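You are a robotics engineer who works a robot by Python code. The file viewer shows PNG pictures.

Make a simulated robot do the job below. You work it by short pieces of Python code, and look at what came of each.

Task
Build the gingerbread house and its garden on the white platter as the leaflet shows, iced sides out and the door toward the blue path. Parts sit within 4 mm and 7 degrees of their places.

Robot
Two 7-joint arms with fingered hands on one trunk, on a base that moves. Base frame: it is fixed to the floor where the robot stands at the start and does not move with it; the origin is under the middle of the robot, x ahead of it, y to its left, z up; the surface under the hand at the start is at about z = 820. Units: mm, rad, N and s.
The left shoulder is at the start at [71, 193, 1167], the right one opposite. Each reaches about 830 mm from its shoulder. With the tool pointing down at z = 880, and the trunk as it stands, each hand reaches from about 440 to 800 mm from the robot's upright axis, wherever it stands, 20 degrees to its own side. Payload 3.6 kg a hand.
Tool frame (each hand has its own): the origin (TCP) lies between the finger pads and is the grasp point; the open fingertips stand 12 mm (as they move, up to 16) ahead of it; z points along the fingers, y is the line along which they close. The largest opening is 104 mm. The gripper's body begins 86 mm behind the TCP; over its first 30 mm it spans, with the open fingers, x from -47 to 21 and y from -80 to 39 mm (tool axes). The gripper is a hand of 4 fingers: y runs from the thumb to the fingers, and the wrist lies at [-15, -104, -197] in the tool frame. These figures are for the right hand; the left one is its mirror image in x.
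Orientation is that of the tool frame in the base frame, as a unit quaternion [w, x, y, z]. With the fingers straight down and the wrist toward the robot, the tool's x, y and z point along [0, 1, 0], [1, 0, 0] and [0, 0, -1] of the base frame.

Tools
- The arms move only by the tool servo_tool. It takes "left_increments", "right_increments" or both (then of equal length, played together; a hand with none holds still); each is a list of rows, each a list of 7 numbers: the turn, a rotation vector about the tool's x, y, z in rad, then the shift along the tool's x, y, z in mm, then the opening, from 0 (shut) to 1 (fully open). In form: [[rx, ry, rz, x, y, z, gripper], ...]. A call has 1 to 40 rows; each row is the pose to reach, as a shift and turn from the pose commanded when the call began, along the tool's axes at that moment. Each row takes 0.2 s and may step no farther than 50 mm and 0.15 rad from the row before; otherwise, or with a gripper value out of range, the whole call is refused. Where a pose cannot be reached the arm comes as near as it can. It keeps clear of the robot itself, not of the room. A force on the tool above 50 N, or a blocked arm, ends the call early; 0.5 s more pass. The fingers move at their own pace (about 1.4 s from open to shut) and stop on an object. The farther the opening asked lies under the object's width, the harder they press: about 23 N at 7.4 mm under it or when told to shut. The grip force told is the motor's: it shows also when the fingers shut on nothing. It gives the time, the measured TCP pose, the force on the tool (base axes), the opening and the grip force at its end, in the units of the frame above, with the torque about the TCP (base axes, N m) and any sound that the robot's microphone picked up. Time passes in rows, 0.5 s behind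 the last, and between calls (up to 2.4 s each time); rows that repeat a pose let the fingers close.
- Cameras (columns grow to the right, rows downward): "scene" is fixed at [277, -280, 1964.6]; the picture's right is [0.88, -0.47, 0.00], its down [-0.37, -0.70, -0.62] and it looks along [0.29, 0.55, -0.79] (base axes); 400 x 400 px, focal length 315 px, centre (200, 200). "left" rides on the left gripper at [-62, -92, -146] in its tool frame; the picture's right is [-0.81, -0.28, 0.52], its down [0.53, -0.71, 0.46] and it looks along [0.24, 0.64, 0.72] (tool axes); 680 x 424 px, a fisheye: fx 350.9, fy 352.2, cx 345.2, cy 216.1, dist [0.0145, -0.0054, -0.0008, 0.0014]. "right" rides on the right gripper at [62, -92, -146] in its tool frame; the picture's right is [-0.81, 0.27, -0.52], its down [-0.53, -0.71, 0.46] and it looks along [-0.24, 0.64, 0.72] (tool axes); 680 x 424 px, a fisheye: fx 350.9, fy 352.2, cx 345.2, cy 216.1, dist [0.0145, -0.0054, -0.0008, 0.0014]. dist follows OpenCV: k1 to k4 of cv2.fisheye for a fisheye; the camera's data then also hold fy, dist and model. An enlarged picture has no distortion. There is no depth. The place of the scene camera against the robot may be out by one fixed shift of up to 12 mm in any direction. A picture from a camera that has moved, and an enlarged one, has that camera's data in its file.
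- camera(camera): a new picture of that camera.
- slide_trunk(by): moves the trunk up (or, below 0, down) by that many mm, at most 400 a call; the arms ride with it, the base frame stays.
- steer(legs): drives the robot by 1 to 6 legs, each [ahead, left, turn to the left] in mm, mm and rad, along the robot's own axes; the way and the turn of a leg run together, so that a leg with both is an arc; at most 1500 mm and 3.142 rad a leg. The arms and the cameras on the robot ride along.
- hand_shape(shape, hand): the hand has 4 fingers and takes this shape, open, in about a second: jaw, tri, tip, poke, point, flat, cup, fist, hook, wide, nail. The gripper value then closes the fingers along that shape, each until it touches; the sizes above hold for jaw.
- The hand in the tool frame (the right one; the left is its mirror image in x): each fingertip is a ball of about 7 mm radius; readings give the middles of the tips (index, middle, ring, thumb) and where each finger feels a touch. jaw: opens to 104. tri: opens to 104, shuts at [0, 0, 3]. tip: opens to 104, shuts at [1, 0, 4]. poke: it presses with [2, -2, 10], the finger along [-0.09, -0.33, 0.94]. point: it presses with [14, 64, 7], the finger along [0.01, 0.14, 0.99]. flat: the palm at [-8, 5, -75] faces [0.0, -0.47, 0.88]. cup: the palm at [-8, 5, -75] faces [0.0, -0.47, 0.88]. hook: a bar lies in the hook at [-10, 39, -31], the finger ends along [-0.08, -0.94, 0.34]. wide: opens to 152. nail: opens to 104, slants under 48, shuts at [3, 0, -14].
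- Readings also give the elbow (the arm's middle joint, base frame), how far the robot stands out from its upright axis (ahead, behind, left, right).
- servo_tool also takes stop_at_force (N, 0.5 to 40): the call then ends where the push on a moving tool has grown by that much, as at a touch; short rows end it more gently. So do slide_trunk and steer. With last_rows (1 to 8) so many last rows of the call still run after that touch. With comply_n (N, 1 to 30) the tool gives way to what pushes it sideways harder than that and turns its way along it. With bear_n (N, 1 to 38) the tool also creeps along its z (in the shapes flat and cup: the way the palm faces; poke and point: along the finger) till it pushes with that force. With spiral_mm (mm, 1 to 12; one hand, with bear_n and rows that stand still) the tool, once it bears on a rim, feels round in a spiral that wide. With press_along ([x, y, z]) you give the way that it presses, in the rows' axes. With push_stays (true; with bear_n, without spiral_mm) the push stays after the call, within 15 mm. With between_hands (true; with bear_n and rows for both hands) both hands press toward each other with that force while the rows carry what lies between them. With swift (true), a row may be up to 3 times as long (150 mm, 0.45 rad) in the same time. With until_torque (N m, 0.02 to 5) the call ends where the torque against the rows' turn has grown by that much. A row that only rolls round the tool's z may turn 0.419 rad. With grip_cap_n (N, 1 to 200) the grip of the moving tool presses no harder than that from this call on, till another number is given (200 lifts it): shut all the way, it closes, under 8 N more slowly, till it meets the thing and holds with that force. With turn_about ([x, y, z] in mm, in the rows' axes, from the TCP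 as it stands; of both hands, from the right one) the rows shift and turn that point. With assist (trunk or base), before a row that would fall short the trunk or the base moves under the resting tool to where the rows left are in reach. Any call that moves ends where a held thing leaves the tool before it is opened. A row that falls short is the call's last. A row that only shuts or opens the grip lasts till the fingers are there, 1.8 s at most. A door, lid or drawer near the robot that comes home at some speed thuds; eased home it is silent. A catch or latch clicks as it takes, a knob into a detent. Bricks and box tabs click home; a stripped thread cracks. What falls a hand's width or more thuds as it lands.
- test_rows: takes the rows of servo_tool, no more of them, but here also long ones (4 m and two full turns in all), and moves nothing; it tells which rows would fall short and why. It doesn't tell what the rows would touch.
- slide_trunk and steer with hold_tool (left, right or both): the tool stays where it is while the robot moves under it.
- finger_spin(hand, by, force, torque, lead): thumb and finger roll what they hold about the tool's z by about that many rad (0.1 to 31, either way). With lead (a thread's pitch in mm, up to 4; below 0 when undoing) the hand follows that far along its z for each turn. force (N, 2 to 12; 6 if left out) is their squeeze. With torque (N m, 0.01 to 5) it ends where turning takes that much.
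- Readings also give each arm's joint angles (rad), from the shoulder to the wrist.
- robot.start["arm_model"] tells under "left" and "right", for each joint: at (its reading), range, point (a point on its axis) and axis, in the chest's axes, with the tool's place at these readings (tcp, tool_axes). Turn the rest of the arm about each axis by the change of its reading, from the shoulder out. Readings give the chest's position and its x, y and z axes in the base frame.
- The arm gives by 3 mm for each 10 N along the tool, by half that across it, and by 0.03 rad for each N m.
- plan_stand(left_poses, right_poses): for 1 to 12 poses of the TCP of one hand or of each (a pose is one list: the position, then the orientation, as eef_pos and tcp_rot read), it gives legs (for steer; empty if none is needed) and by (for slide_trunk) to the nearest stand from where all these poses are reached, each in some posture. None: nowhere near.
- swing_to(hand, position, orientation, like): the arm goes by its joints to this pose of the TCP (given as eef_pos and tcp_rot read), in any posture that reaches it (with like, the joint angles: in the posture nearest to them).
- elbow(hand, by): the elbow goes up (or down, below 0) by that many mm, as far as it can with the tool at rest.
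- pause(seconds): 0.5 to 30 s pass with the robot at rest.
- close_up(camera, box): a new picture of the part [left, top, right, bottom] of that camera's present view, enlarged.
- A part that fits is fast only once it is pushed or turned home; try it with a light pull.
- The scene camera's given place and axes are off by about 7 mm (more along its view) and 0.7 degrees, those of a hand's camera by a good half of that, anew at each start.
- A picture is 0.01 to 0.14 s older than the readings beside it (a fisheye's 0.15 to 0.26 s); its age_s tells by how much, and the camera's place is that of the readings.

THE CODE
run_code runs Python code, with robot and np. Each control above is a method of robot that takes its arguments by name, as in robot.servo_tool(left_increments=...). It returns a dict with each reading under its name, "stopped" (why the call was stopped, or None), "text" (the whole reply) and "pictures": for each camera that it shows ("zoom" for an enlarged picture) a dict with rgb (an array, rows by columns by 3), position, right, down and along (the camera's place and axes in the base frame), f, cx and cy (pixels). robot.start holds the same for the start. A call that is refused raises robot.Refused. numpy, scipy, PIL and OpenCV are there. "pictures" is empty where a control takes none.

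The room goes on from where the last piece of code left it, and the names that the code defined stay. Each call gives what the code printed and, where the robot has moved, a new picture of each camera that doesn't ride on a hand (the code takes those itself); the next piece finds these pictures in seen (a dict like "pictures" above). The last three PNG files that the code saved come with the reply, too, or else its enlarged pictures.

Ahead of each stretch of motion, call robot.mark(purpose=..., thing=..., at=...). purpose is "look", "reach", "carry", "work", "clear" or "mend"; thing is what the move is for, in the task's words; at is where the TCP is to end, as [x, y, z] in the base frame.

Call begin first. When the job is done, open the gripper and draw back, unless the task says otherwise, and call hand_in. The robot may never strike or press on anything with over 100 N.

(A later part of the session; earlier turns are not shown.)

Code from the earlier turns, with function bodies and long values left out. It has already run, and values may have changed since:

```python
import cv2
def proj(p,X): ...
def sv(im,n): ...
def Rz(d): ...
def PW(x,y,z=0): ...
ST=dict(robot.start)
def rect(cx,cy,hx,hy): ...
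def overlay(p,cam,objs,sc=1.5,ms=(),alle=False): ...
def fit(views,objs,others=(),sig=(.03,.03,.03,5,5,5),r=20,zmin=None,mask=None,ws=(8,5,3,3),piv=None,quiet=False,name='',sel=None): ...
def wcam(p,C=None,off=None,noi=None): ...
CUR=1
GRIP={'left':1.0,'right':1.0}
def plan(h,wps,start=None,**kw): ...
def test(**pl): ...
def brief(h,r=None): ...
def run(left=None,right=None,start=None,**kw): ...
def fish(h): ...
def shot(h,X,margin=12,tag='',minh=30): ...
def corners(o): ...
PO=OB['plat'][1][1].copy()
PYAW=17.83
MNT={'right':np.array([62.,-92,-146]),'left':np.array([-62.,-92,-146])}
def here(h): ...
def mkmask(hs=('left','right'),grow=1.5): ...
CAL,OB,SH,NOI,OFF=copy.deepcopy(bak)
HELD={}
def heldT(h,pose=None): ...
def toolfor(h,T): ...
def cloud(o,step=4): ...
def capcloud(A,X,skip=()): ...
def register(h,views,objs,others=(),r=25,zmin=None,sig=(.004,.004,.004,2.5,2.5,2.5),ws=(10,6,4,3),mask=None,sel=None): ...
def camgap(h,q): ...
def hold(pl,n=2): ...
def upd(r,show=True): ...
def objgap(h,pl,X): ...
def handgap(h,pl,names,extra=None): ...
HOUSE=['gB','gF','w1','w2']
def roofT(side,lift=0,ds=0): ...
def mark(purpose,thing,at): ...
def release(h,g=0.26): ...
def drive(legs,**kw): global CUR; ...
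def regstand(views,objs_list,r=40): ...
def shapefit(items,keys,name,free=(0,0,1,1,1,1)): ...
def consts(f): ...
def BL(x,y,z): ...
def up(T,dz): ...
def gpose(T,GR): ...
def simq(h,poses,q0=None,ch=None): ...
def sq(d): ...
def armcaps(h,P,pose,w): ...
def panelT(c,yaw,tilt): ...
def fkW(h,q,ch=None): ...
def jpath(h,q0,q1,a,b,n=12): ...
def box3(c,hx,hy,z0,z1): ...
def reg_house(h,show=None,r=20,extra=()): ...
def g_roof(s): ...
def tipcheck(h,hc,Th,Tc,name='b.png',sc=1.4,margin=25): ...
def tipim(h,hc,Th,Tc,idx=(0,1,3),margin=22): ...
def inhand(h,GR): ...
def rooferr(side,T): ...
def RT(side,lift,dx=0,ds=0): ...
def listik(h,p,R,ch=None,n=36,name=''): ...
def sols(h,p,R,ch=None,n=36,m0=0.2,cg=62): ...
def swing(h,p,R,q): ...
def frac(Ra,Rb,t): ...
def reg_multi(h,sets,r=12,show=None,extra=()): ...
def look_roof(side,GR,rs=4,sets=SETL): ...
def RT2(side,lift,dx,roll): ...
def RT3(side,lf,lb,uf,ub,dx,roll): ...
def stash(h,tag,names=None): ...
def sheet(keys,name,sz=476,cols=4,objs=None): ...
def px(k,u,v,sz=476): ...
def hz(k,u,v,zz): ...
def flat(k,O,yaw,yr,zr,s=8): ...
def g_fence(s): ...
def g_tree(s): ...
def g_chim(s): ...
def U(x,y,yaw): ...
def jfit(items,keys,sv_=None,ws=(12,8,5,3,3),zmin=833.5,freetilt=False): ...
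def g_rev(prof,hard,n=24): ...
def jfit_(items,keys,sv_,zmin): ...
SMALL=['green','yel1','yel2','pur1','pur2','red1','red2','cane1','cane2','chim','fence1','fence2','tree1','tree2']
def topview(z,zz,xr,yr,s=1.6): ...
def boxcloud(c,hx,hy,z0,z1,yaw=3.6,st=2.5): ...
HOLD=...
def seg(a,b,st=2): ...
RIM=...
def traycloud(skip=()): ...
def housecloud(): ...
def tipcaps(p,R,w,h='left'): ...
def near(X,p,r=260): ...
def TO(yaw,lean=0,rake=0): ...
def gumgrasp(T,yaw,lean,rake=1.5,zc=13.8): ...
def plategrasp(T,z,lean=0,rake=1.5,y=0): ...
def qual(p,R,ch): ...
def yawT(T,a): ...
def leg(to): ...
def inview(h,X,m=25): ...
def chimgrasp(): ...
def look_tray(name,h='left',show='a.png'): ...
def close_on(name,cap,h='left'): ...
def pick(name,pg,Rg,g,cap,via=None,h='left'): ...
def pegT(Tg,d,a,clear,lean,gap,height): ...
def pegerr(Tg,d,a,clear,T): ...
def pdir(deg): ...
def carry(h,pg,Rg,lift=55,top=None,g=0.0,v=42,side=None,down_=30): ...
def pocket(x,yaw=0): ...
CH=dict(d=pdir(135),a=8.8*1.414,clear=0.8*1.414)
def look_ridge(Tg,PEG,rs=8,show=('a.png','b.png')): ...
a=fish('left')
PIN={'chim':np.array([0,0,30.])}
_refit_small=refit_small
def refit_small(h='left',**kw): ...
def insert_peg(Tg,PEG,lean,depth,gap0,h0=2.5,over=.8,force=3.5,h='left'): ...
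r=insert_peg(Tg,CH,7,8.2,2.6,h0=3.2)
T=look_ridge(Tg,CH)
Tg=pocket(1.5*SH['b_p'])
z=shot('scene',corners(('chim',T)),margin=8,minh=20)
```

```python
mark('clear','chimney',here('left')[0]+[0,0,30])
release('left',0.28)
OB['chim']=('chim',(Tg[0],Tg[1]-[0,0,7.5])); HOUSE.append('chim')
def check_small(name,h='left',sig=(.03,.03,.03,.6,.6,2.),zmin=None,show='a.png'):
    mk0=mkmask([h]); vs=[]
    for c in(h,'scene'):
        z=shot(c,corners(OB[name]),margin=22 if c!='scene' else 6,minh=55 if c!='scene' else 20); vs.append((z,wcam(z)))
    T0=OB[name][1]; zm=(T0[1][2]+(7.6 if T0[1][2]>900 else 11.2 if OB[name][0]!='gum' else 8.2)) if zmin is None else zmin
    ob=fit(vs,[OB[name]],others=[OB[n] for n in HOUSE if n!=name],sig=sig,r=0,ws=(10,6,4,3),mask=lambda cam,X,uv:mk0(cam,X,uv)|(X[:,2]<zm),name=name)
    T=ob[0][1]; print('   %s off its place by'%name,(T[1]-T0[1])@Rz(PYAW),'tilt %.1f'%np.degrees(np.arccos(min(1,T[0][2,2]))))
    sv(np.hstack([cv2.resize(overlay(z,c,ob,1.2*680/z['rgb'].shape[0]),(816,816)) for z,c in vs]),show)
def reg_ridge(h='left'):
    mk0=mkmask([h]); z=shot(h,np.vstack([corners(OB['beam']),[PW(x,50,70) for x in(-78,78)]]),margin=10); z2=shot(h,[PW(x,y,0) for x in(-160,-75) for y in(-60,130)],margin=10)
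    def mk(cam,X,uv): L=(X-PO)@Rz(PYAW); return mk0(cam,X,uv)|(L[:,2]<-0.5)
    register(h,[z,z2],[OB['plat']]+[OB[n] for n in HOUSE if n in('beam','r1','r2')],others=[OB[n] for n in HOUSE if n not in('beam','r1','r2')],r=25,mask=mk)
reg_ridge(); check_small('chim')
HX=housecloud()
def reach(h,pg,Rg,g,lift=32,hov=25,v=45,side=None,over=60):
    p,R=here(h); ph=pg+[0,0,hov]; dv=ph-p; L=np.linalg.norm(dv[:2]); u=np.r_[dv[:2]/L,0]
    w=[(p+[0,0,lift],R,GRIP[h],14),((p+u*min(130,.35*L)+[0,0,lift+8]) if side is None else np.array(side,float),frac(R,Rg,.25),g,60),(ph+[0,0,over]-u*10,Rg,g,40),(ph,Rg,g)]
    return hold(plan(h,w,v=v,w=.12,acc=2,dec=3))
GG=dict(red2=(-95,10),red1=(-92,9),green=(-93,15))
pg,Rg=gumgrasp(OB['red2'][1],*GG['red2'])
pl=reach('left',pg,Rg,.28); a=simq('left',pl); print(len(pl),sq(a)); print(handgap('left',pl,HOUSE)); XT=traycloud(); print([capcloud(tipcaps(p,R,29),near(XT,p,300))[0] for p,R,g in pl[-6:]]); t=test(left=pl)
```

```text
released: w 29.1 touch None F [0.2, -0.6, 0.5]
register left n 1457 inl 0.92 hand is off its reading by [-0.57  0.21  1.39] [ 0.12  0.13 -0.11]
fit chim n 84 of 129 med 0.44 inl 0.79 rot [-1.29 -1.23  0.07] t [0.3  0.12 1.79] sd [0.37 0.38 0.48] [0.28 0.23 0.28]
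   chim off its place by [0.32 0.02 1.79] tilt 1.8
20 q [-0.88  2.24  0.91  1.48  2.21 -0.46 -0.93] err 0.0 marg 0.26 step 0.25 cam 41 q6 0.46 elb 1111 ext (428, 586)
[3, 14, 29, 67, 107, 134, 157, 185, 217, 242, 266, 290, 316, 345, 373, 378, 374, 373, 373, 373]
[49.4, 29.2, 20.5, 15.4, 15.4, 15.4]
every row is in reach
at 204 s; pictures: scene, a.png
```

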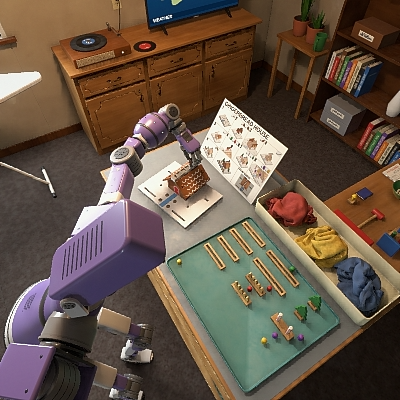

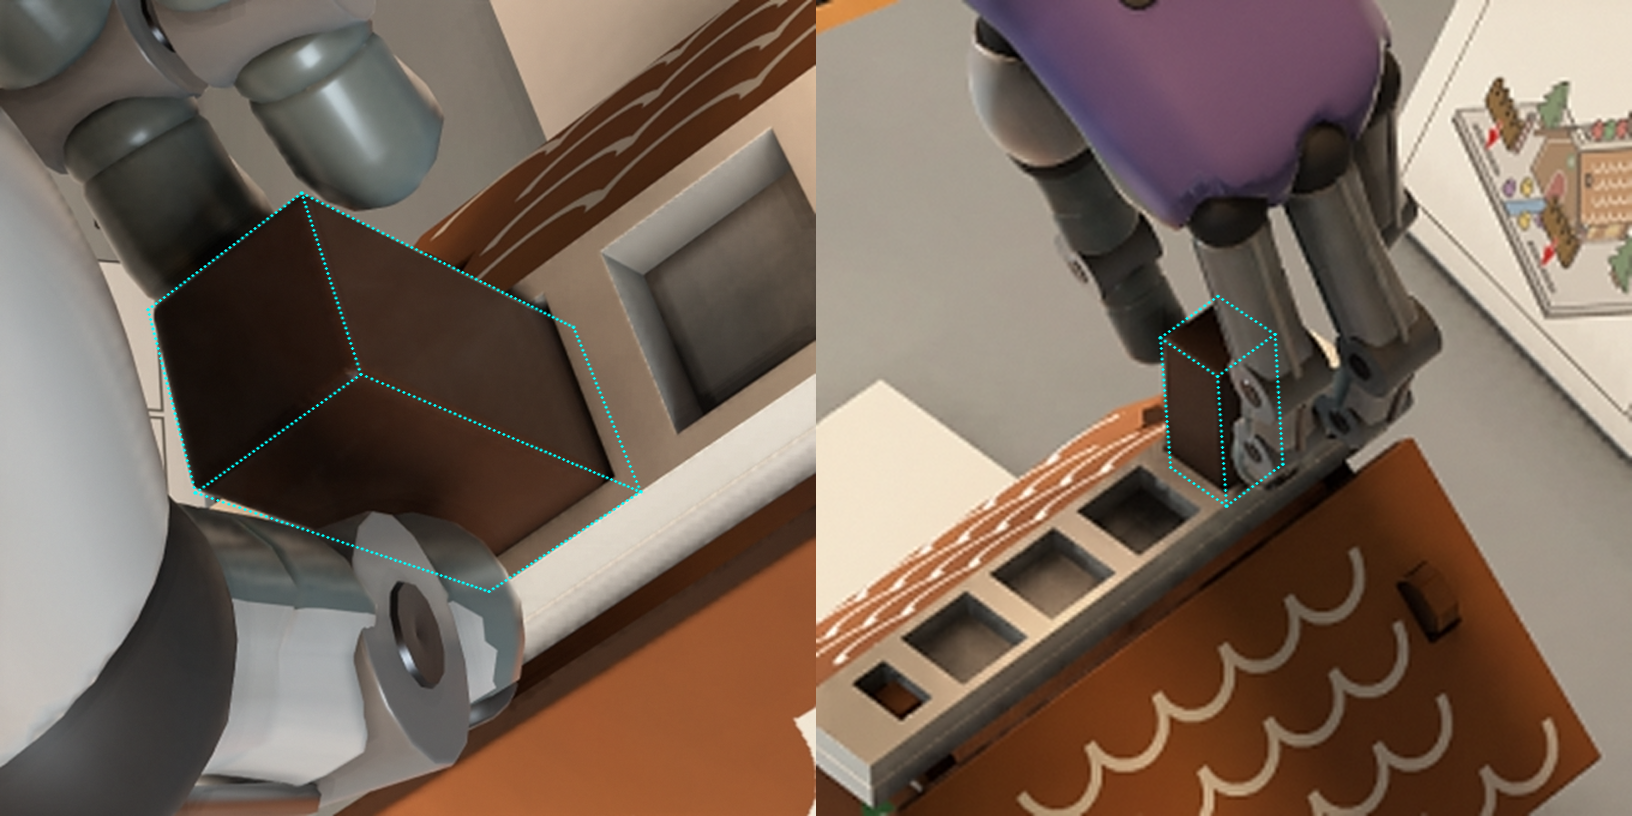

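```python
P1=pocket(.5*SH['b_p']); z=shot('left',P1[1]+np.array([[14,14,0],[-14,-14,0],[14,-14,0],[-14,14,0]]),margin=8); c=wcam(z); im=overlay(z,c,[OB['beam']],1.2)
for dep,col in((-5,(255,0,0)),(-6,(0,255,0)),(-7.5,(0,0,255))):
    X=np.vstack([seg(np.r_[a,dep],np.r_[b,dep],1) for a,b in zip(rect(0,0,9.62,9.62),np.roll(rect(0,0,9.62,9.62),1,0))])@P1[0].T+P1[1]
    for u,v in proj(c,X)*1.2: cv2.circle(im,(int(u),int(v)),1,col,-1)
sv(im,'b.png')
mark('reach','red gumdrop',pg)
run(left=pl)
look_tray('red2')
pg,Rg=gumgrasp(OB['red2'][1],*GG['red2']); print(pg-here('left')[0])
```

```text
t 208.1 rows 20 stopped: None left_mean force: [-0.09, 0.18, -0.24] | right_mean force: [0.11, 0.1, -0.28] | left joints allow a turn about the tool's z of: [1.047, -0.175]
left pos [722.77   5.18 870.53] F [-0.1, -0.5, -0.4] T [-0.03, 0.0, -0.02] w 30.2 gf 0.0 q [-0.97  2.2   1.1   1.49  2.04 -0.54 -0.81] elb [578.7, 348.9, 1170.6]
   off target [-0.94 -1.8   5.51] [-0.32  0.04  0.23]
register left n 56 inl 0.95 hand is off its reading by [ 0.12 -0.96 -0.64] [ 0.    0.01 -0.  ]
register left n 1779 inl 0.60 hand is off its reading by [ 0.42 -1.48 -0.91] [0.35 0.08 0.02]
fit red2 (with fence2,red1,fence1,cane1) n 59 of 60 med 0.24 inl 0.97 rot [ 0. -0. -0.] t [ 0.15 -0.16  0.  ] sd [0.01 0.01 0.01] [0.06 0.06 0.01]
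[  0.68   3.12 -29.59]
at 208 s; pictures: scene, b.png, a.png
```

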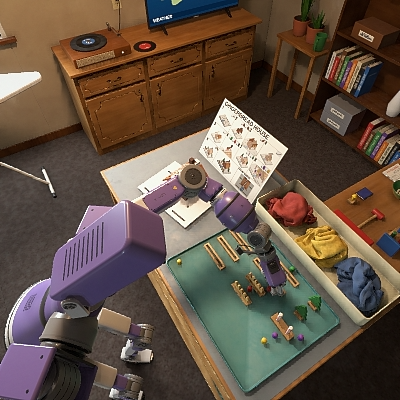

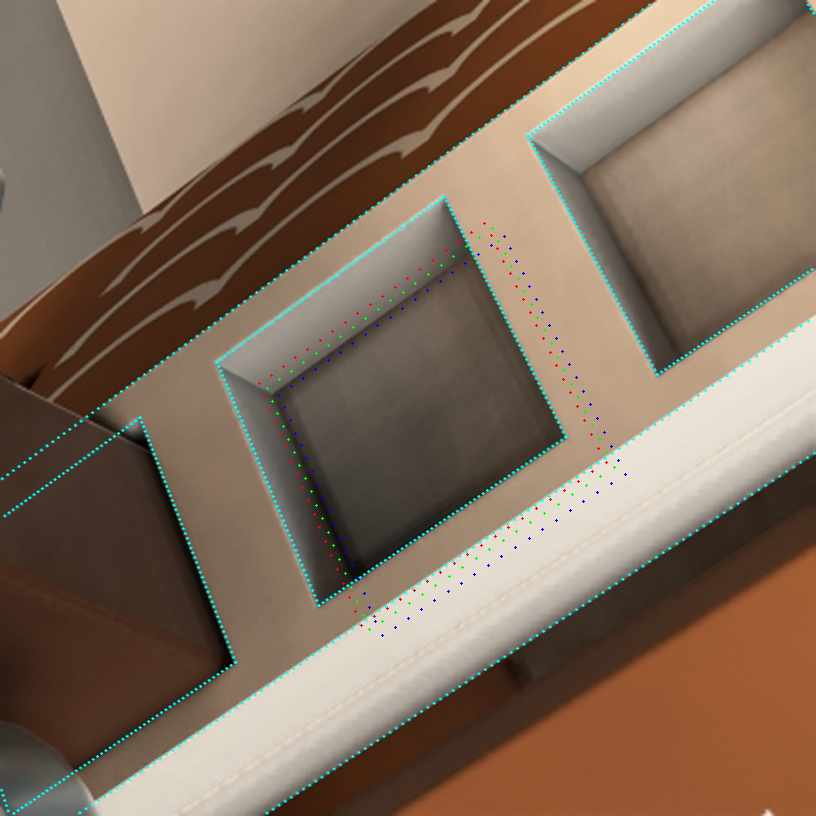

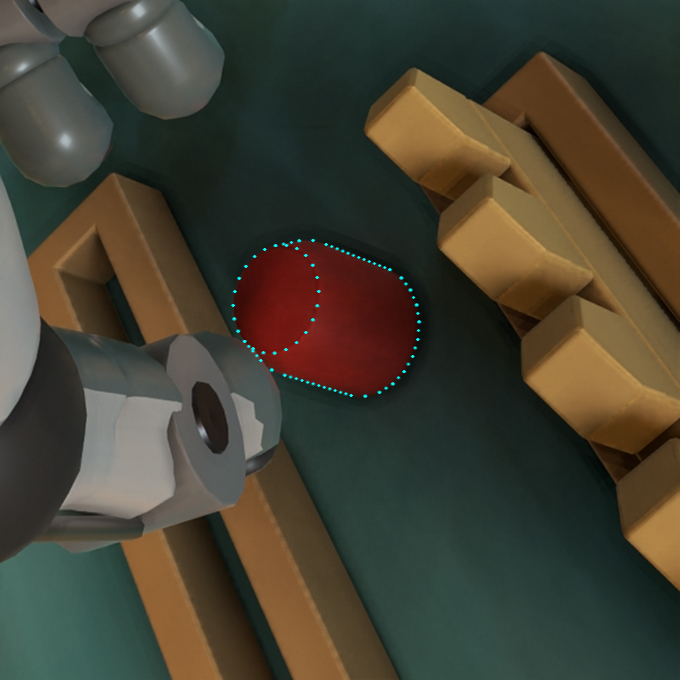

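```python
PD=7.0; OB['chim']=('chim',(Tg[0],Tg[1]-[0,0,PD]))
for n in SMALL:
    if OB[n][0]=='gum': PIN[n]=np.array([0,0,13.8])
pick('red2',pg,Rg,.28,7)
T=refit_small(sig=(.06,.06,.06,1.5,1.5,1.5),others=[OB['fence2']]); print(T[1],ST['left_fingertips'])
```

```text
t 209.6 rows 5 stopped: None left joints allow a turn about the tool's z of: [0.873, -0.175]
left pos [724.57   8.35 839.71] F [-0.4, 0.2, 0.0] T [0.02, -0.03, 0.03] w 30.2 gf 0.2 q [-0.95  2.24  0.96  1.46  2.21 -0.45 -0.97] elb [580.7, 339.1, 1166.5]
   off target [ 0.7   1.53 -0.31] [-0.32 -0.02 -0.24]
closed t 210.9 touch [[-5.3, 5.8, 3.6], [5.5, 6.0, 2.6], None, [-0.3, -9.6, 2.5]] w 12.0 gf 4.5 F [0.3, -0.3, -0.1]
fit held red2 n 35 of 42 med 0.29 inl 0.97 rot [-0.04 -0.01  0.09] t [-0.03  0.05  0.06] sd [0.64 0.36 2.62] [0.49 0.71 0.93]
   axis in tool [ 0.17  0.03 -0.99] pinch point off [ 0.91 -0.77 -0.11] turned by [ 0.07  0.2  -0.46] tilt 0.4
   pinch centre in tool [0.91 0.03 3.39] touch y -0.04 -> shift along view 0.04
[726.23   8.28 822.4 ] [[-9.3, 9.5, 4.0], [8.3, 10.4, 3.7], [24.7, -7.0, -55.1], [0.5, -15.7, 2.5]]
at 211 s; pictures: scene, a.png
```

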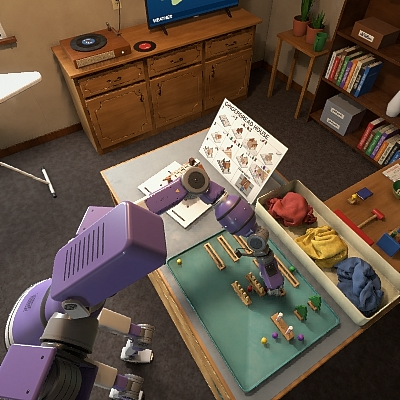

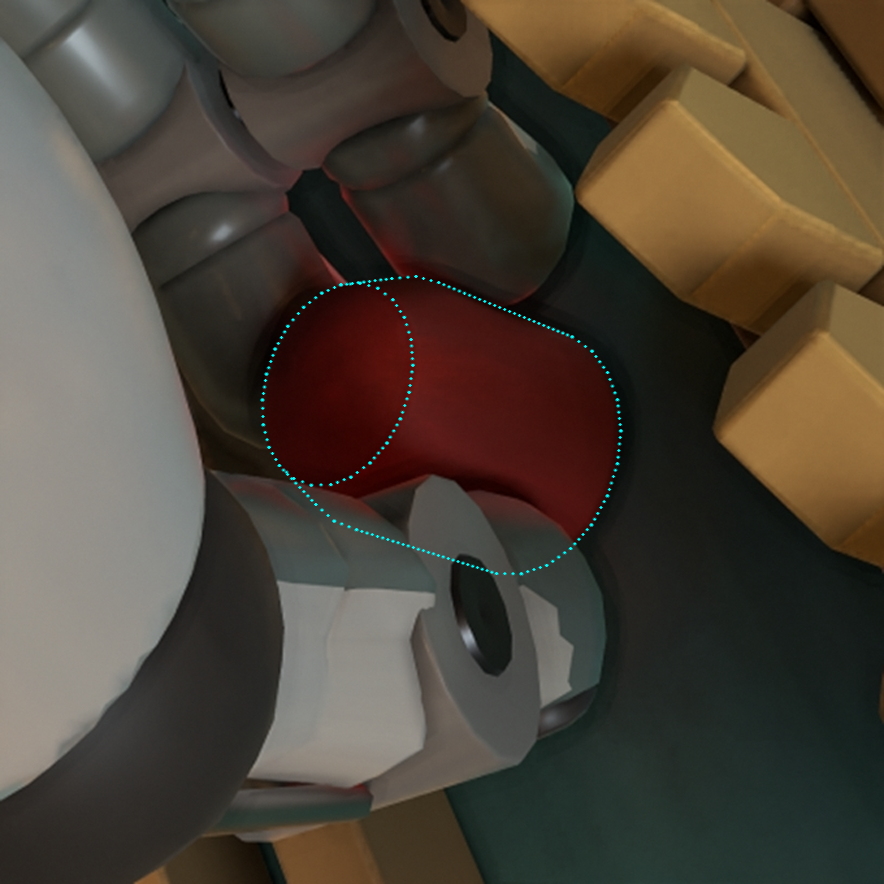

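```python
def rgoal(c,yaw,h='left'):
    """upright pose of a round held thing at c, turned so that the tool's closing line has that heading"""
    T=(np.eye(3),np.array(c,float)); R=toolfor(h,T)[1]; return (Rz(yaw-np.degrees(np.arctan2(R[1,1],R[0,1]))),T[1])
GP=dict(d=pdir(-135),a=8.95,clear=.92)
Tg=rgoal(pocket(.5*SH['b_p'])[1],-80)
pg,Rg=toolfor('left',pegT(Tg,lean=10,gap=2.2,height=8,**GP))
pl=carry('left',pg,Rg,lift=70,down_=28,side=pg+[-45,-150,34]); a=simq('left',pl); print(len(pl),sq(a),camgap('left',a['q'])); print(objgap('left',pl,HX)); print([capcloud(tipcaps(p,R,12),near(HX,p,200))[0] for p,R,g in pl[-8:]]); XT=traycloud(['red2']); print([capcloud(tipcaps(p,R,12),near(XT,p,300))[0] for p,R,g in pl[:6]]); t=test(left=pl)
for l,g,zz in((10,-.8,-1.7),(0,.92,-5.3)):
    p_,R_2=toolfor('left',pegT(Tg,lean=l,gap=g,height=zz,**GP)); print(capcloud(tipcaps(p_,R_2,10),near(HX,p_,200)),capcloud(tipcaps(p_,R_2,10),cloud(OB['chim'],2)))
```

```text
22 q [-0.55  1.12  1.55  1.17  1.73 -1.67 -1.65] err 0.0 marg 0.24 step 0.18 cam 37 q6 0.45 elb 1057 ext (380, 533) 52.54014321809374
[492, 488, 472, 435, 397, 359, 322, 285, 249, 215, 184, 156, 133, 107, 84, 59, 37, 12, 8, 8, 8, 8]
[86.2, 62.1, 39.9, 18.3, 6.9, 6.9, 6.9, 6.9]
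[10.4, 16.7, 33.9, 44.9, 53.0, 75.8]
every row is in reach
(2.5, 3, [678.0, 584.0, 954.0]) (9.2, 7, [707.0, 597.0, 966.0])
(-0.0, 3, [681.0, 588.0, 954.0]) (5.1, 7, [707.0, 597.0, 962.0])
at 211 s; pictures: scene
```

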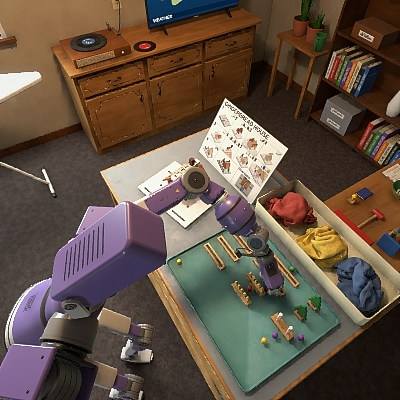

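```python
mark('carry','red gumdrop',toolfor('left',(Tg[0],Tg[1]-[0,0,5]))[0])
run(left=pl); print('camgap',camgap('left',np.array(ST['left_joint angles'])))
a=fish('left'); sv(a['rgb'],'c.png')
T=look_ridge(Tg,GP); Tg=rgoal(pocket(.5*SH['b_p'])[1],-80); pegerr(Tg,T=T,**GP)
z=shot('scene',corners(('gum',T)),margin=8,minh=20); sv(overlay(z,wcam(z),[('gum',T),OB['beam'],OB['chim']],2.2),'b.png')
```

```text
t 215.4 rows 22 stopped: None left_mean force: [-0.43, 0.2, 0.32] | left_touch: [[-6.0, 7.4, 3.7], [4.6, 6.2, 2.4], -, [-0.3, -8.8, 2.9]] | right_mean force: [0.16, 0.09, 0.44] | left joints allow a turn about the tool's z of: [1.222, -2.967]
left pos [683.71 597.93 979.13] F [0.4, 0.0, -0.2] T [-0.01, 0.02, 0.01] w 10.7 gf 4.7 q [-0.38  1.11  1.51  1.19  1.63 -1.74 -1.64] elb [378.3, 566.6, 1086.4]
   off target [-1.47 -0.03 -0.56] [-0.06 -0.19 -0.04]
camgap 48.284976308300166
register left n 1402 inl 0.89 hand is off its reading by [ 0.04  0.04 -1.  ] [-0.1  0.2  0. ]
fit held red2 n 41 of 42 med 0.21 inl 0.93 rot [-0.11  0.01  0.07] t [ 0.04 -0.02 -0.05] sd [0.62 0.55 2.53] [0.67 0.39 0.87]
   axis in tool [ 0.1   0.02 -0.99] pinch point off [-0.14  0.94 -0.85] turned by [-0.6   3.83  3.29] tilt 12.5
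   pinch centre in tool [0.78 1.04 2.51] touch y 0.77 -> shift along view 0.47
fit beam n 294 of 341 med 0.29 inl 0.92 rot [ 0.05 -0.04  0.02] t [-0.05  0.07  0.06] sd [0.11 0.09 0.06] [0.09 0.07 0.15]
   low edge: gap 0.96 side 0.39 height 6.54 | lean along 12.1 across -3.3 yaw -0.2 | centre off [ 0.08 -0.31  8.41]
at 215 s; pictures: scene, c.png, a.png, b.png
```

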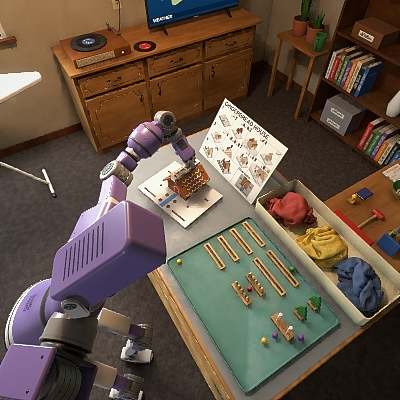

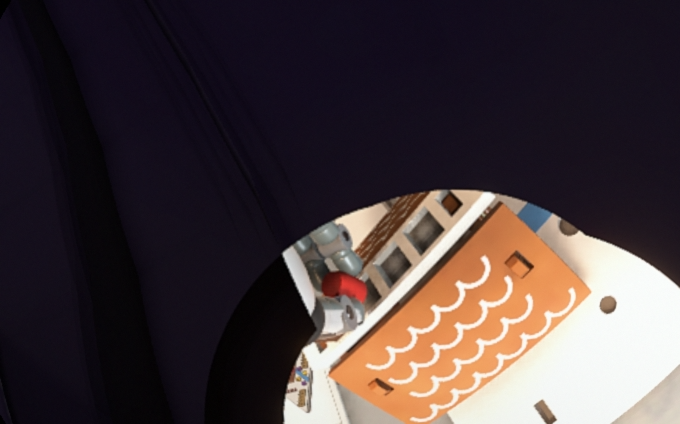

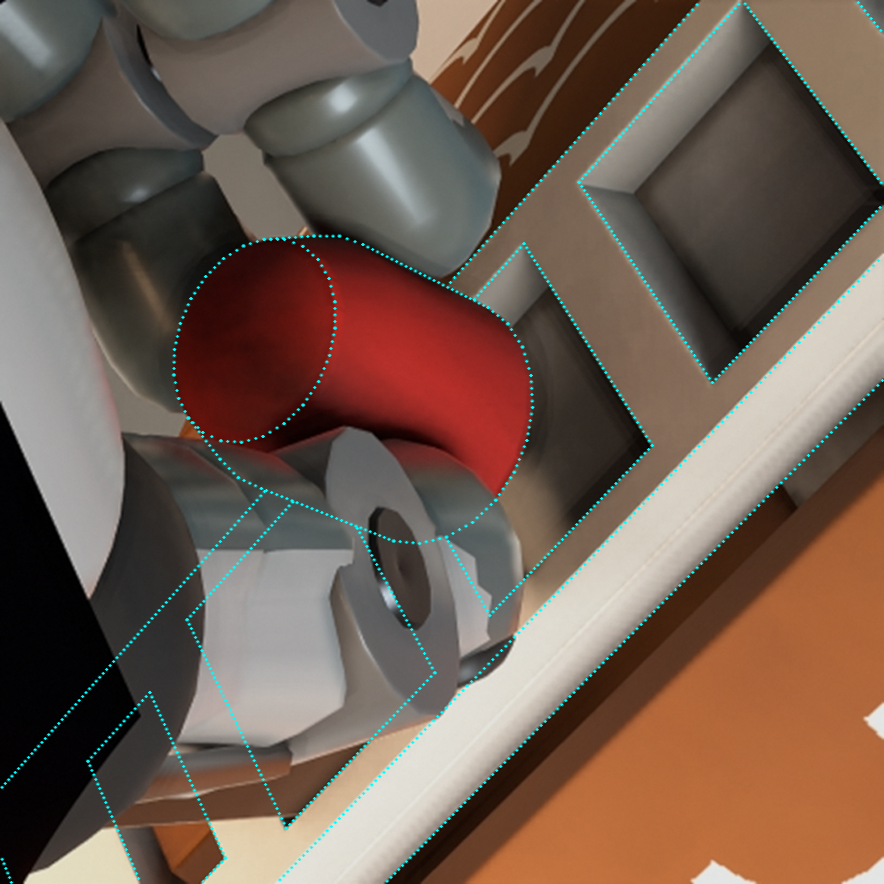

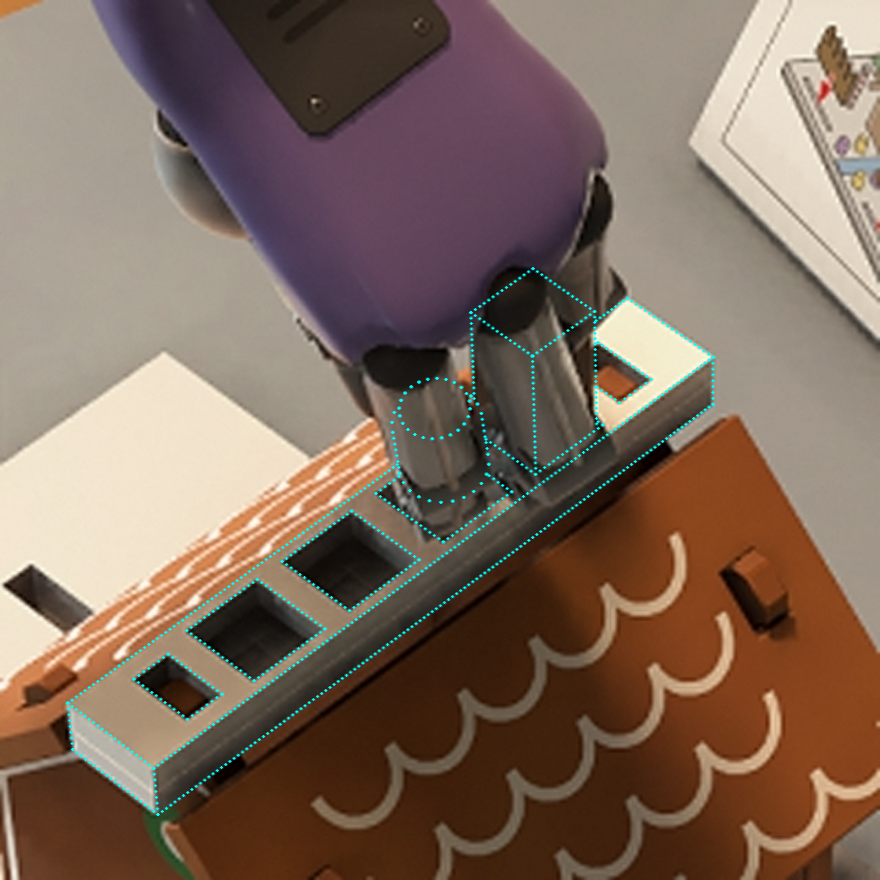

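```python
r=insert_peg(Tg,GP,10,5.8,2.2,h0=4.0,over=.7,force=3)
a=fish('left'); sv(a['rgb'],'c.png')
try:
    T=look_ridge(Tg,GP); pegerr(Tg,T=T,**GP)
except Exception as e: print(e)
```

```text
t 217.7 rows 9 stopped: stopped in row 9 (left hand): the force on the tool changed by as much as was asked; the commanded pose now lies on the row's line, as far along as the tool got left_touch: [[-7.3, 8.2, 7.4], [5.4, 6.6, 2.9], -, [0.0, -9.1, 2.9]] | left joints allow a turn about the tool's z of: [0.524, -3.665] | stopped in row 9 (left hand): the force on the tool changed by as much as was asked; the commanded pose now lies on the row's line, as far along as the tool got
left pos [686.18 598.48 969.08] F [0.2, 0.8, 1.4] T [-0.03, 0.04, 0.01] w 10.6 gf 5.4 q [-0.35  1.24  1.42  0.87  1.71 -1.83 -1.7 ] elb [412.5, 554.5, 1109.2]
   off target [ 0.18 -2.38  4.74] [ 1.89 -1.08  0.14]
register left n 556 inl 0.92 hand is off its reading by [-0.18  0.52 -0.66] [-0.02  0.17 -0.13]
fit held red2 n 0 of 0 med nan inl nan rot [0. 0. 0.] t [0. 0. 0.] sd [3.44 3.44 3.44] [1.5 1.5 1.5]
   axis in tool [ 0.1   0.02 -0.99] pinch point off [ 0. -0. -0.] turned by [-0. -0.  0.] tilt 2.1
   pinch centre in tool [0.94 1.28 2.89] touch y 1.37 -> shift along view 0.39
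fit beam n 0 of 0 med nan inl nan rot [0. 0. 0.] t [0. 0. 0.] sd [0.11 0.11 0.17] [0.6 0.6 0.2]
   low edge: gap -0.18 side 1.09 height -2.34 | lean along 2.1 across 0.1 yaw 0.0 | centre off [-0.01 -1.56 -2.01]
at 218 s; pictures: scene, c.png, a.png
```

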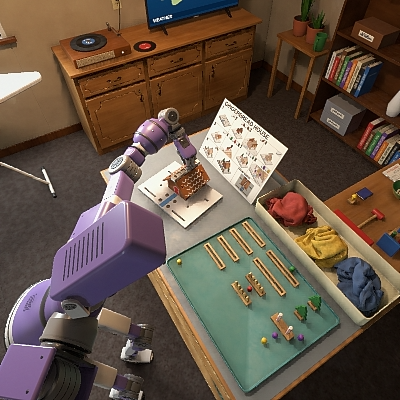

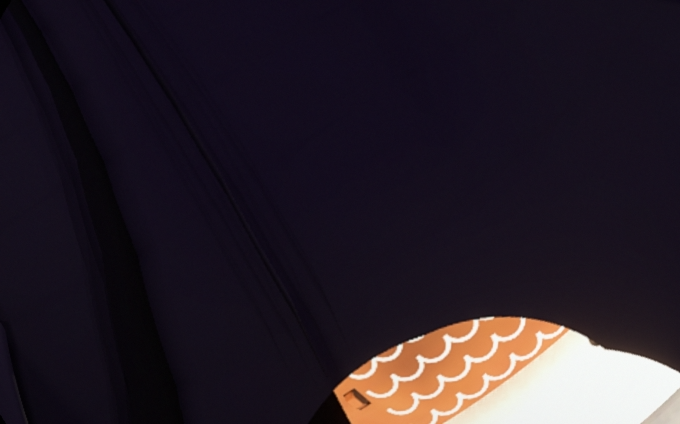

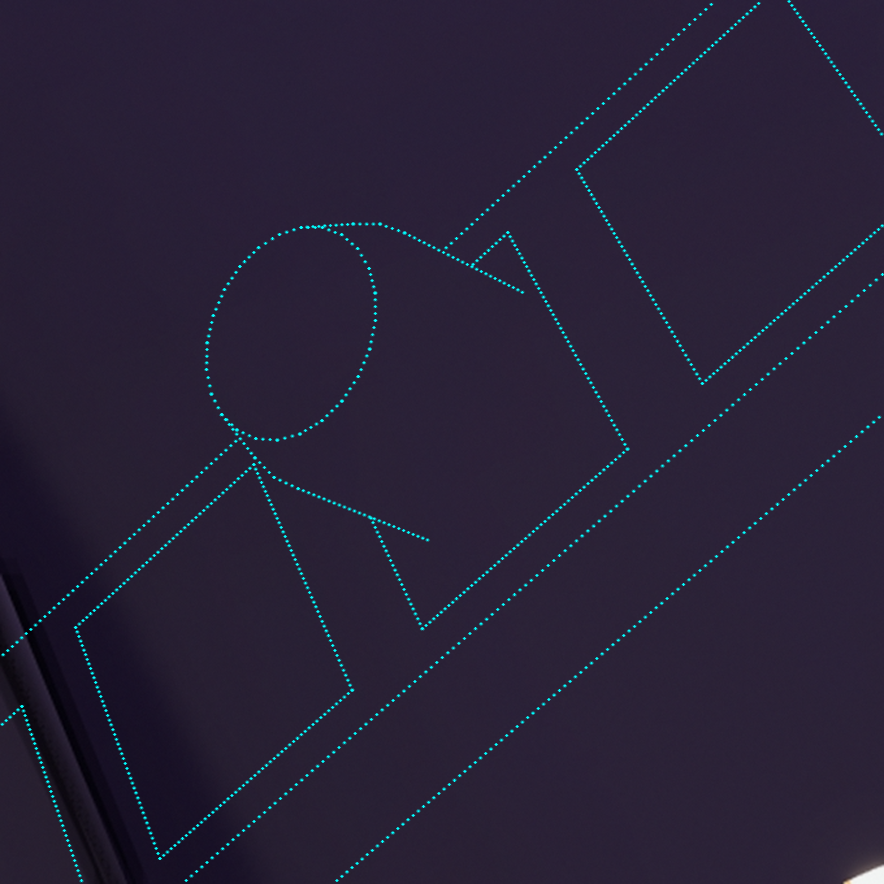

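```python
r=upd(robot.elbow(hand='left',by=48)); brief('left'); print(r['stopped'],r['clock'],'camgap',camgap('left',np.array(ST['left_joint angles'])),r.get('left_touch'))
a=fish('left'); sv(a['rgb'],'c.png')
T=look_ridge(Tg,GP); pegerr(Tg,T=T,**GP)
```

```text
left pos [686.32 598.44 969.07] F [0.1, 0.2, 1.6] T [-0.01, -0.02, 0.02] w 10.7 gf 4.7 q [-0.95  1.26  1.57  0.87  2.13 -1.64 -1.77] elb [396.9, 564.2, 1153.0]
None 219.1 camgap 57.84354975460984 [[-7.2, 7.9, 6.5], [4.7, 6.9, 2.9], None, [-0.2, -9.3, 3.1]]
register left n 1823 inl 0.91 hand is off its reading by [-0.24  0.9  -0.92] [-0.16  0.26 -0.06]
fit held red2 n 22 of 22 med 0.27 inl 0.86 rot [-0.24  0.1  -0.06] t [-0.03 -0.    0.02] sd [1.47 2.29 3.03] [0.84 0.7  1.1 ]
   axis in tool [ 0.12  0.03 -0.99] pinch point off [-0.47 -0.34 -0.63] turned by [ 0.32 -0.73  0.97] tilt 2.0
   pinch centre in tool [0.57 1.15 2.6 ] touch y 1.08 -> shift along view 0.50
fit beam n 301 of 312 med 0.29 inl 0.93 rot [0.01 0.04 0.04] t [-0.    0.    0.04] sd [0.11 0.09 0.07] [0.06 0.08 0.13]
   low edge: gap -0.07 side 0.48 height -2.41 | lean along 1.8 across 0.9 yaw -0.9 | centre off [-0.36 -1.05 -2.12]
at 219 s; pictures: scene, c.png, a.png
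```

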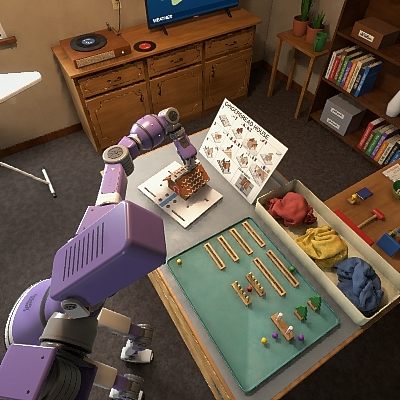

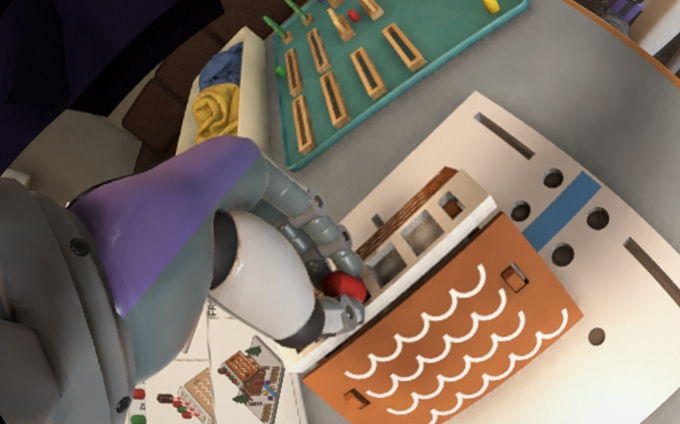

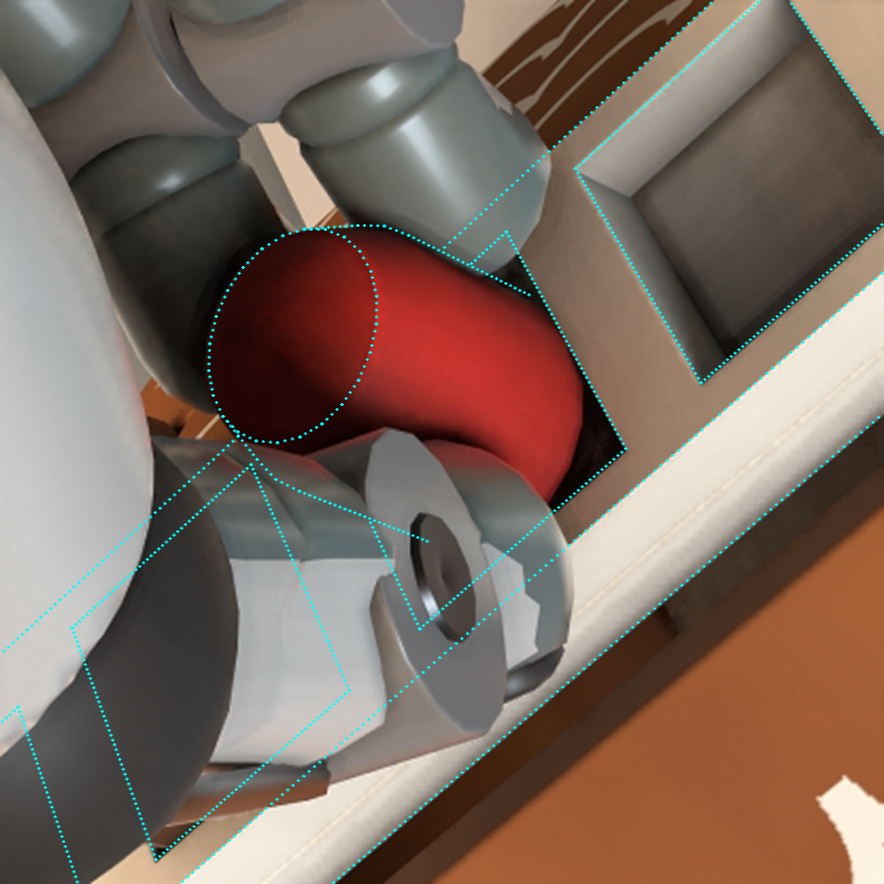

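```python
mark('clear','red gumdrop',here('left')[0]+[0,0,30])
release('left',0.24)
OB['red2']=('gum',(np.eye(3),Tg[1]-[0,0,PD])); HOUSE.append('red2')
reg_ridge(); check_small('red2',sig=(.06,.06,.01,.6,.6,3))
```

```text
released: w 25.2 touch None F [-0.2, 1.2, -0.8]
register left n 1818 inl 0.89 hand is off its reading by [-0.25  0.8  -0.96] [-0.21  0.2  -0.08]
fit red2 n 56 of 57 med 0.31 inl 0.86 rot [-0.03  0.11  0.  ] t [-0.13  0.18  0.59] sd [0.58 0.49 0.57] [0.29 0.27 0.36]
   red2 off its place by [-0.07  0.21  0.59] tilt 0.1
at 221 s; pictures: scene, a.png
```

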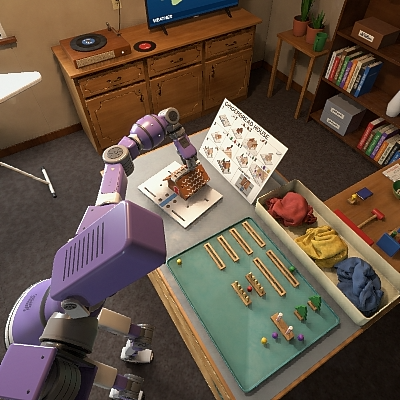

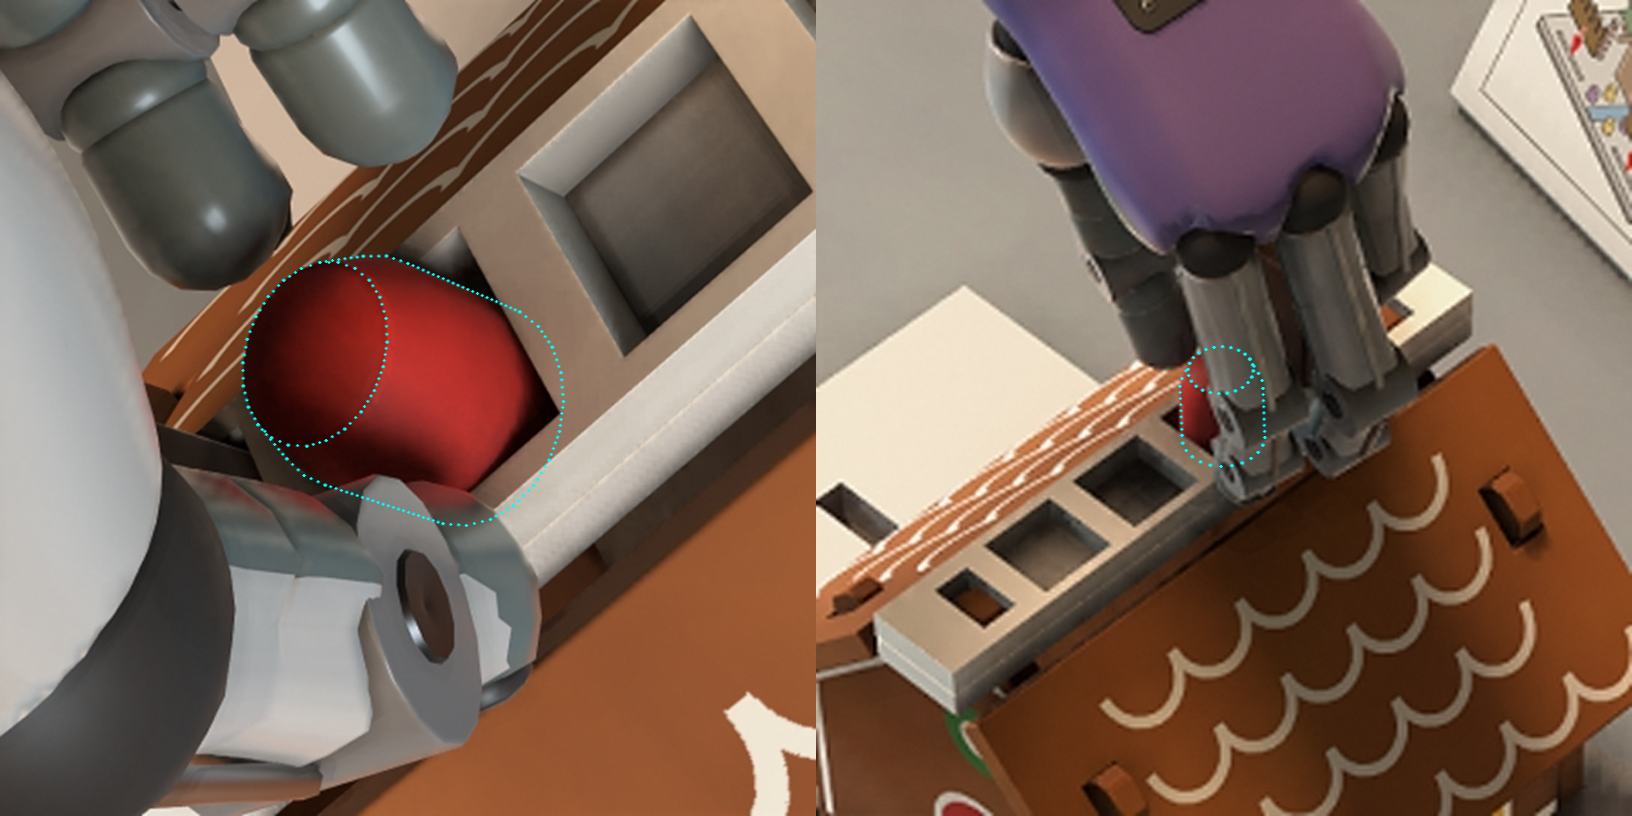

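```python
HX=housecloud(); XT=traycloud(['green']); PIN['green']=np.array([0,0,15.])
pg,Rg=gumgrasp(OB['green'][1],-93,15,zc=15)
pl=reach('left',pg,Rg,.27,lift=40,over=55); a=simq('left',pl); print(len(pl),sq(a)); print([capcloud(tipcaps(p,R,26),near(HX,p,300))[0] for p,R,g in pl[:8]]); print([capcloud(tipcaps(p,R,28),near(XT,p,300))[0] for p,R,g in pl[-8:]]); t=test(left=pl+[(pg,Rg,.27)])
assert 'every row' in t
mark('reach','green gumdrop',pg)
run(left=pl)
look_tray('green')
pg,Rg=gumgrasp(OB['green'][1],-93,15,zc=15); print(pg-here('left')[0])
z=shot('left',box3((848,28),25,35,822,848),margin=10); c=wcam(z); im=overlay(z,c,[OB['green']],1.3)
for X,col in((near(RIM,pg,60),(255,0,0)),(near(HOLD,pg,50)[near(HOLD,pg,50)[:,2]>833],(255,255,0))):
    for u,v in proj(c,X)*1.3: cv2.circle(im,(int(u),int(v)),1,col,-1)
sv(im,'b.png')
```

```text
20 q [-1.07  2.39  1.09  0.84  2.55 -0.72 -1.43] err 0.0 marg 0.08 step 0.19 cam 41 q6 0.72 elb 1124 ext (486, 572)
[8.7, 18.7, 30.8, 66.8, 103.4, 136.8, 161.2, 190.7]
[61.2, 50.0, 39.1, 30.1, 22.9, 21.6, 21.6, 21.6]
every row is in reach
t 224.6 rows 20 stopped: None left_mean force: [0.32, 0.19, -0.08] | right_mean force: [0.13, -0.39, 0.11] | left joints allow a turn about the tool's z of: [0.175, -0.349]
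left pos [846.34  27.15 868.67] F [0.2, 0.1, 0.1] T [0.01, -0.03, 0.02] w 27.0 gf 0.1 q [-1.16  2.37  1.31  0.85  2.31 -0.76 -1.33] elb [579.8, 296.7, 1132.4]
   off target [-0.75 -1.91  2.51] [-0.08 -0.02  0.09]
register left n 57 inl 0.75 hand is off its reading by [-0.85 -0.48 -1.23] [ 0.    0.01 -0.  ]
register left n 1323 inl 0.75 hand is off its reading by [-0.68 -0.77 -1.46] [0.11 0.18 0.09]
fit green (with tree2,fence2,tree1,red1) n 61 of 69 med 0.37 inl 0.80 rot [-0. -0.  0.] t [-0.05 -0.11 -0.  ] sd [0.01 0.01 0.01] [0.08 0.06 0.01]
[  1.38   2.57 -26.05]
at 225 s; pictures: scene, a.png, b.png
```

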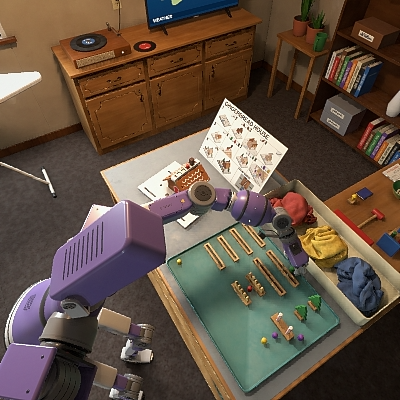

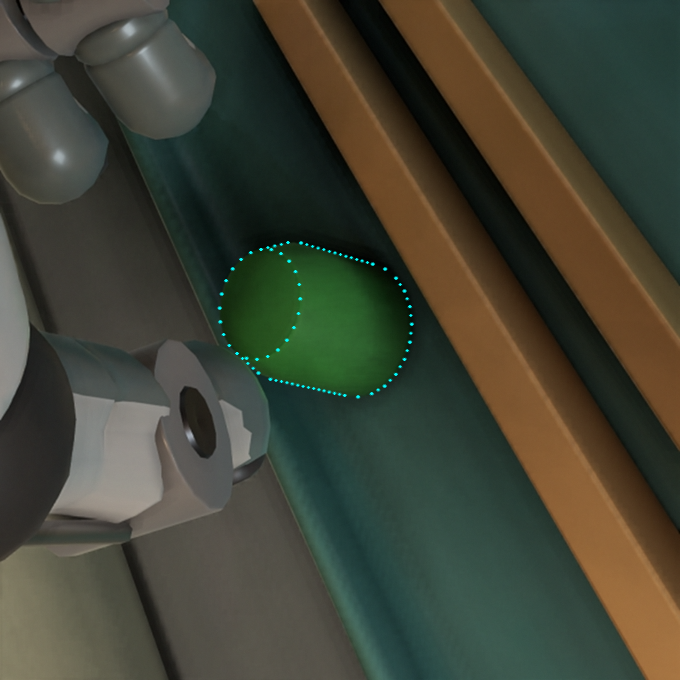

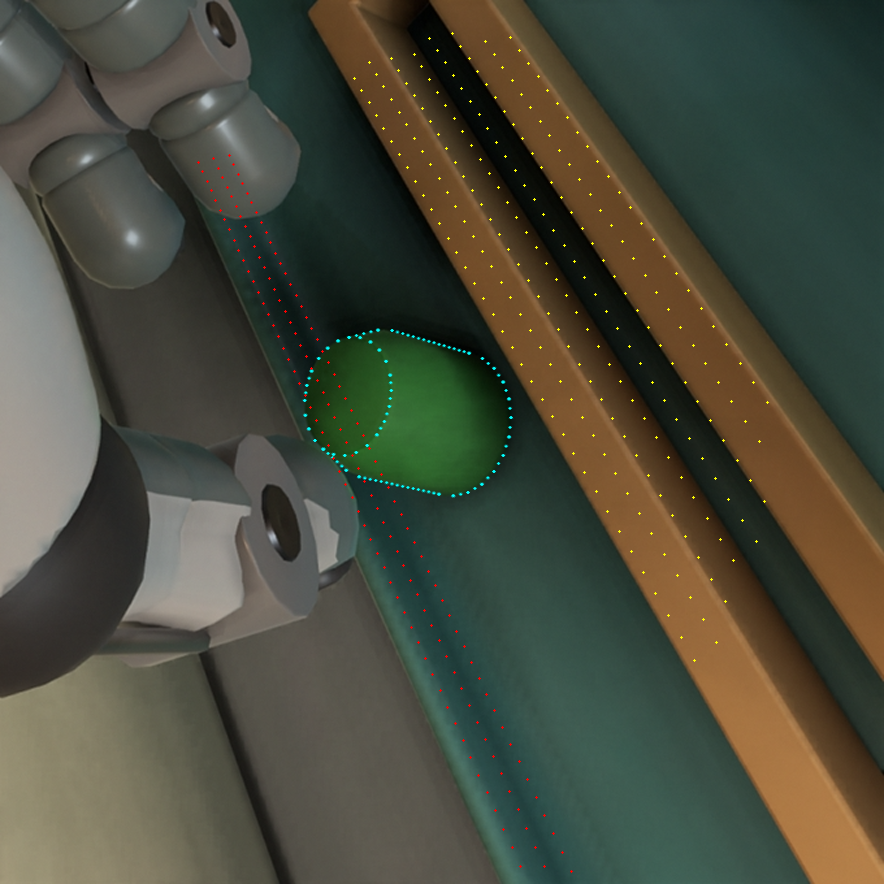

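```python
pg,Rg=gumgrasp(OB['green'][1],-86,14,zc=15)
pl=plan('left',[(pg+[0,0,13],Rg,.26,6),(pg,Rg,.26)],v=11,acc=1.2,dec=2); t=test(left=pl); assert 'every row' in t
pick('green',pg,Rg,.26,7)
T=refit_small(); print(T[1],ST['left_fingertips'])
```

```text
every row is in reach
t 226.0 rows 4 stopped: None left_touch: [-, [9.1, 17.7, 11.1], -, -] | left joints allow a turn about the tool's z of: [0.175, -0.349]
left pos [848.47  29.56 842.2 ] F [0.4, 0.0, 3.0] T [-0.08, -0.07, 0.02] w 27.4 gf 0.0 q [-1.18  2.37  1.25  0.87  2.31 -0.64 -1.21] elb [583.4, 293.8, 1129.0]
   off target [1.48 0.71 1.03] [-0.13 -0.44  0.03]
closed t 227.3 touch [None, [7.8, 7.0, 10.4], None, [-0.1, -8.0, 4.8]] w 10.7 gf 5.5 F [-0.2, -2.4, 5.1]
fit held green n 30 of 53 med 0.23 inl 0.93 rot [-0.01 -0.07  0.29] t [-0.06  0.04  0.08] sd [0.62 0.61 2.89] [0.75 0.68 1.02]
   axis in tool [ 0.24  0.01 -0.97] pinch point off [-1.    0.39  0.31] turned by [-0.41  0.31 -1.65] tilt 1.2
   pinch centre in tool [-0.97  1.19  3.8 ] touch y None -> shift along view -0.21
[848.69  27.7  824.69] [[-7.8, 13.8, 4.0], [8.9, 8.4, 3.9], [24.6, -7.5, -54.6], [0.0, -16.9, 2.3]]
at 227 s; pictures: scene, a.png
```

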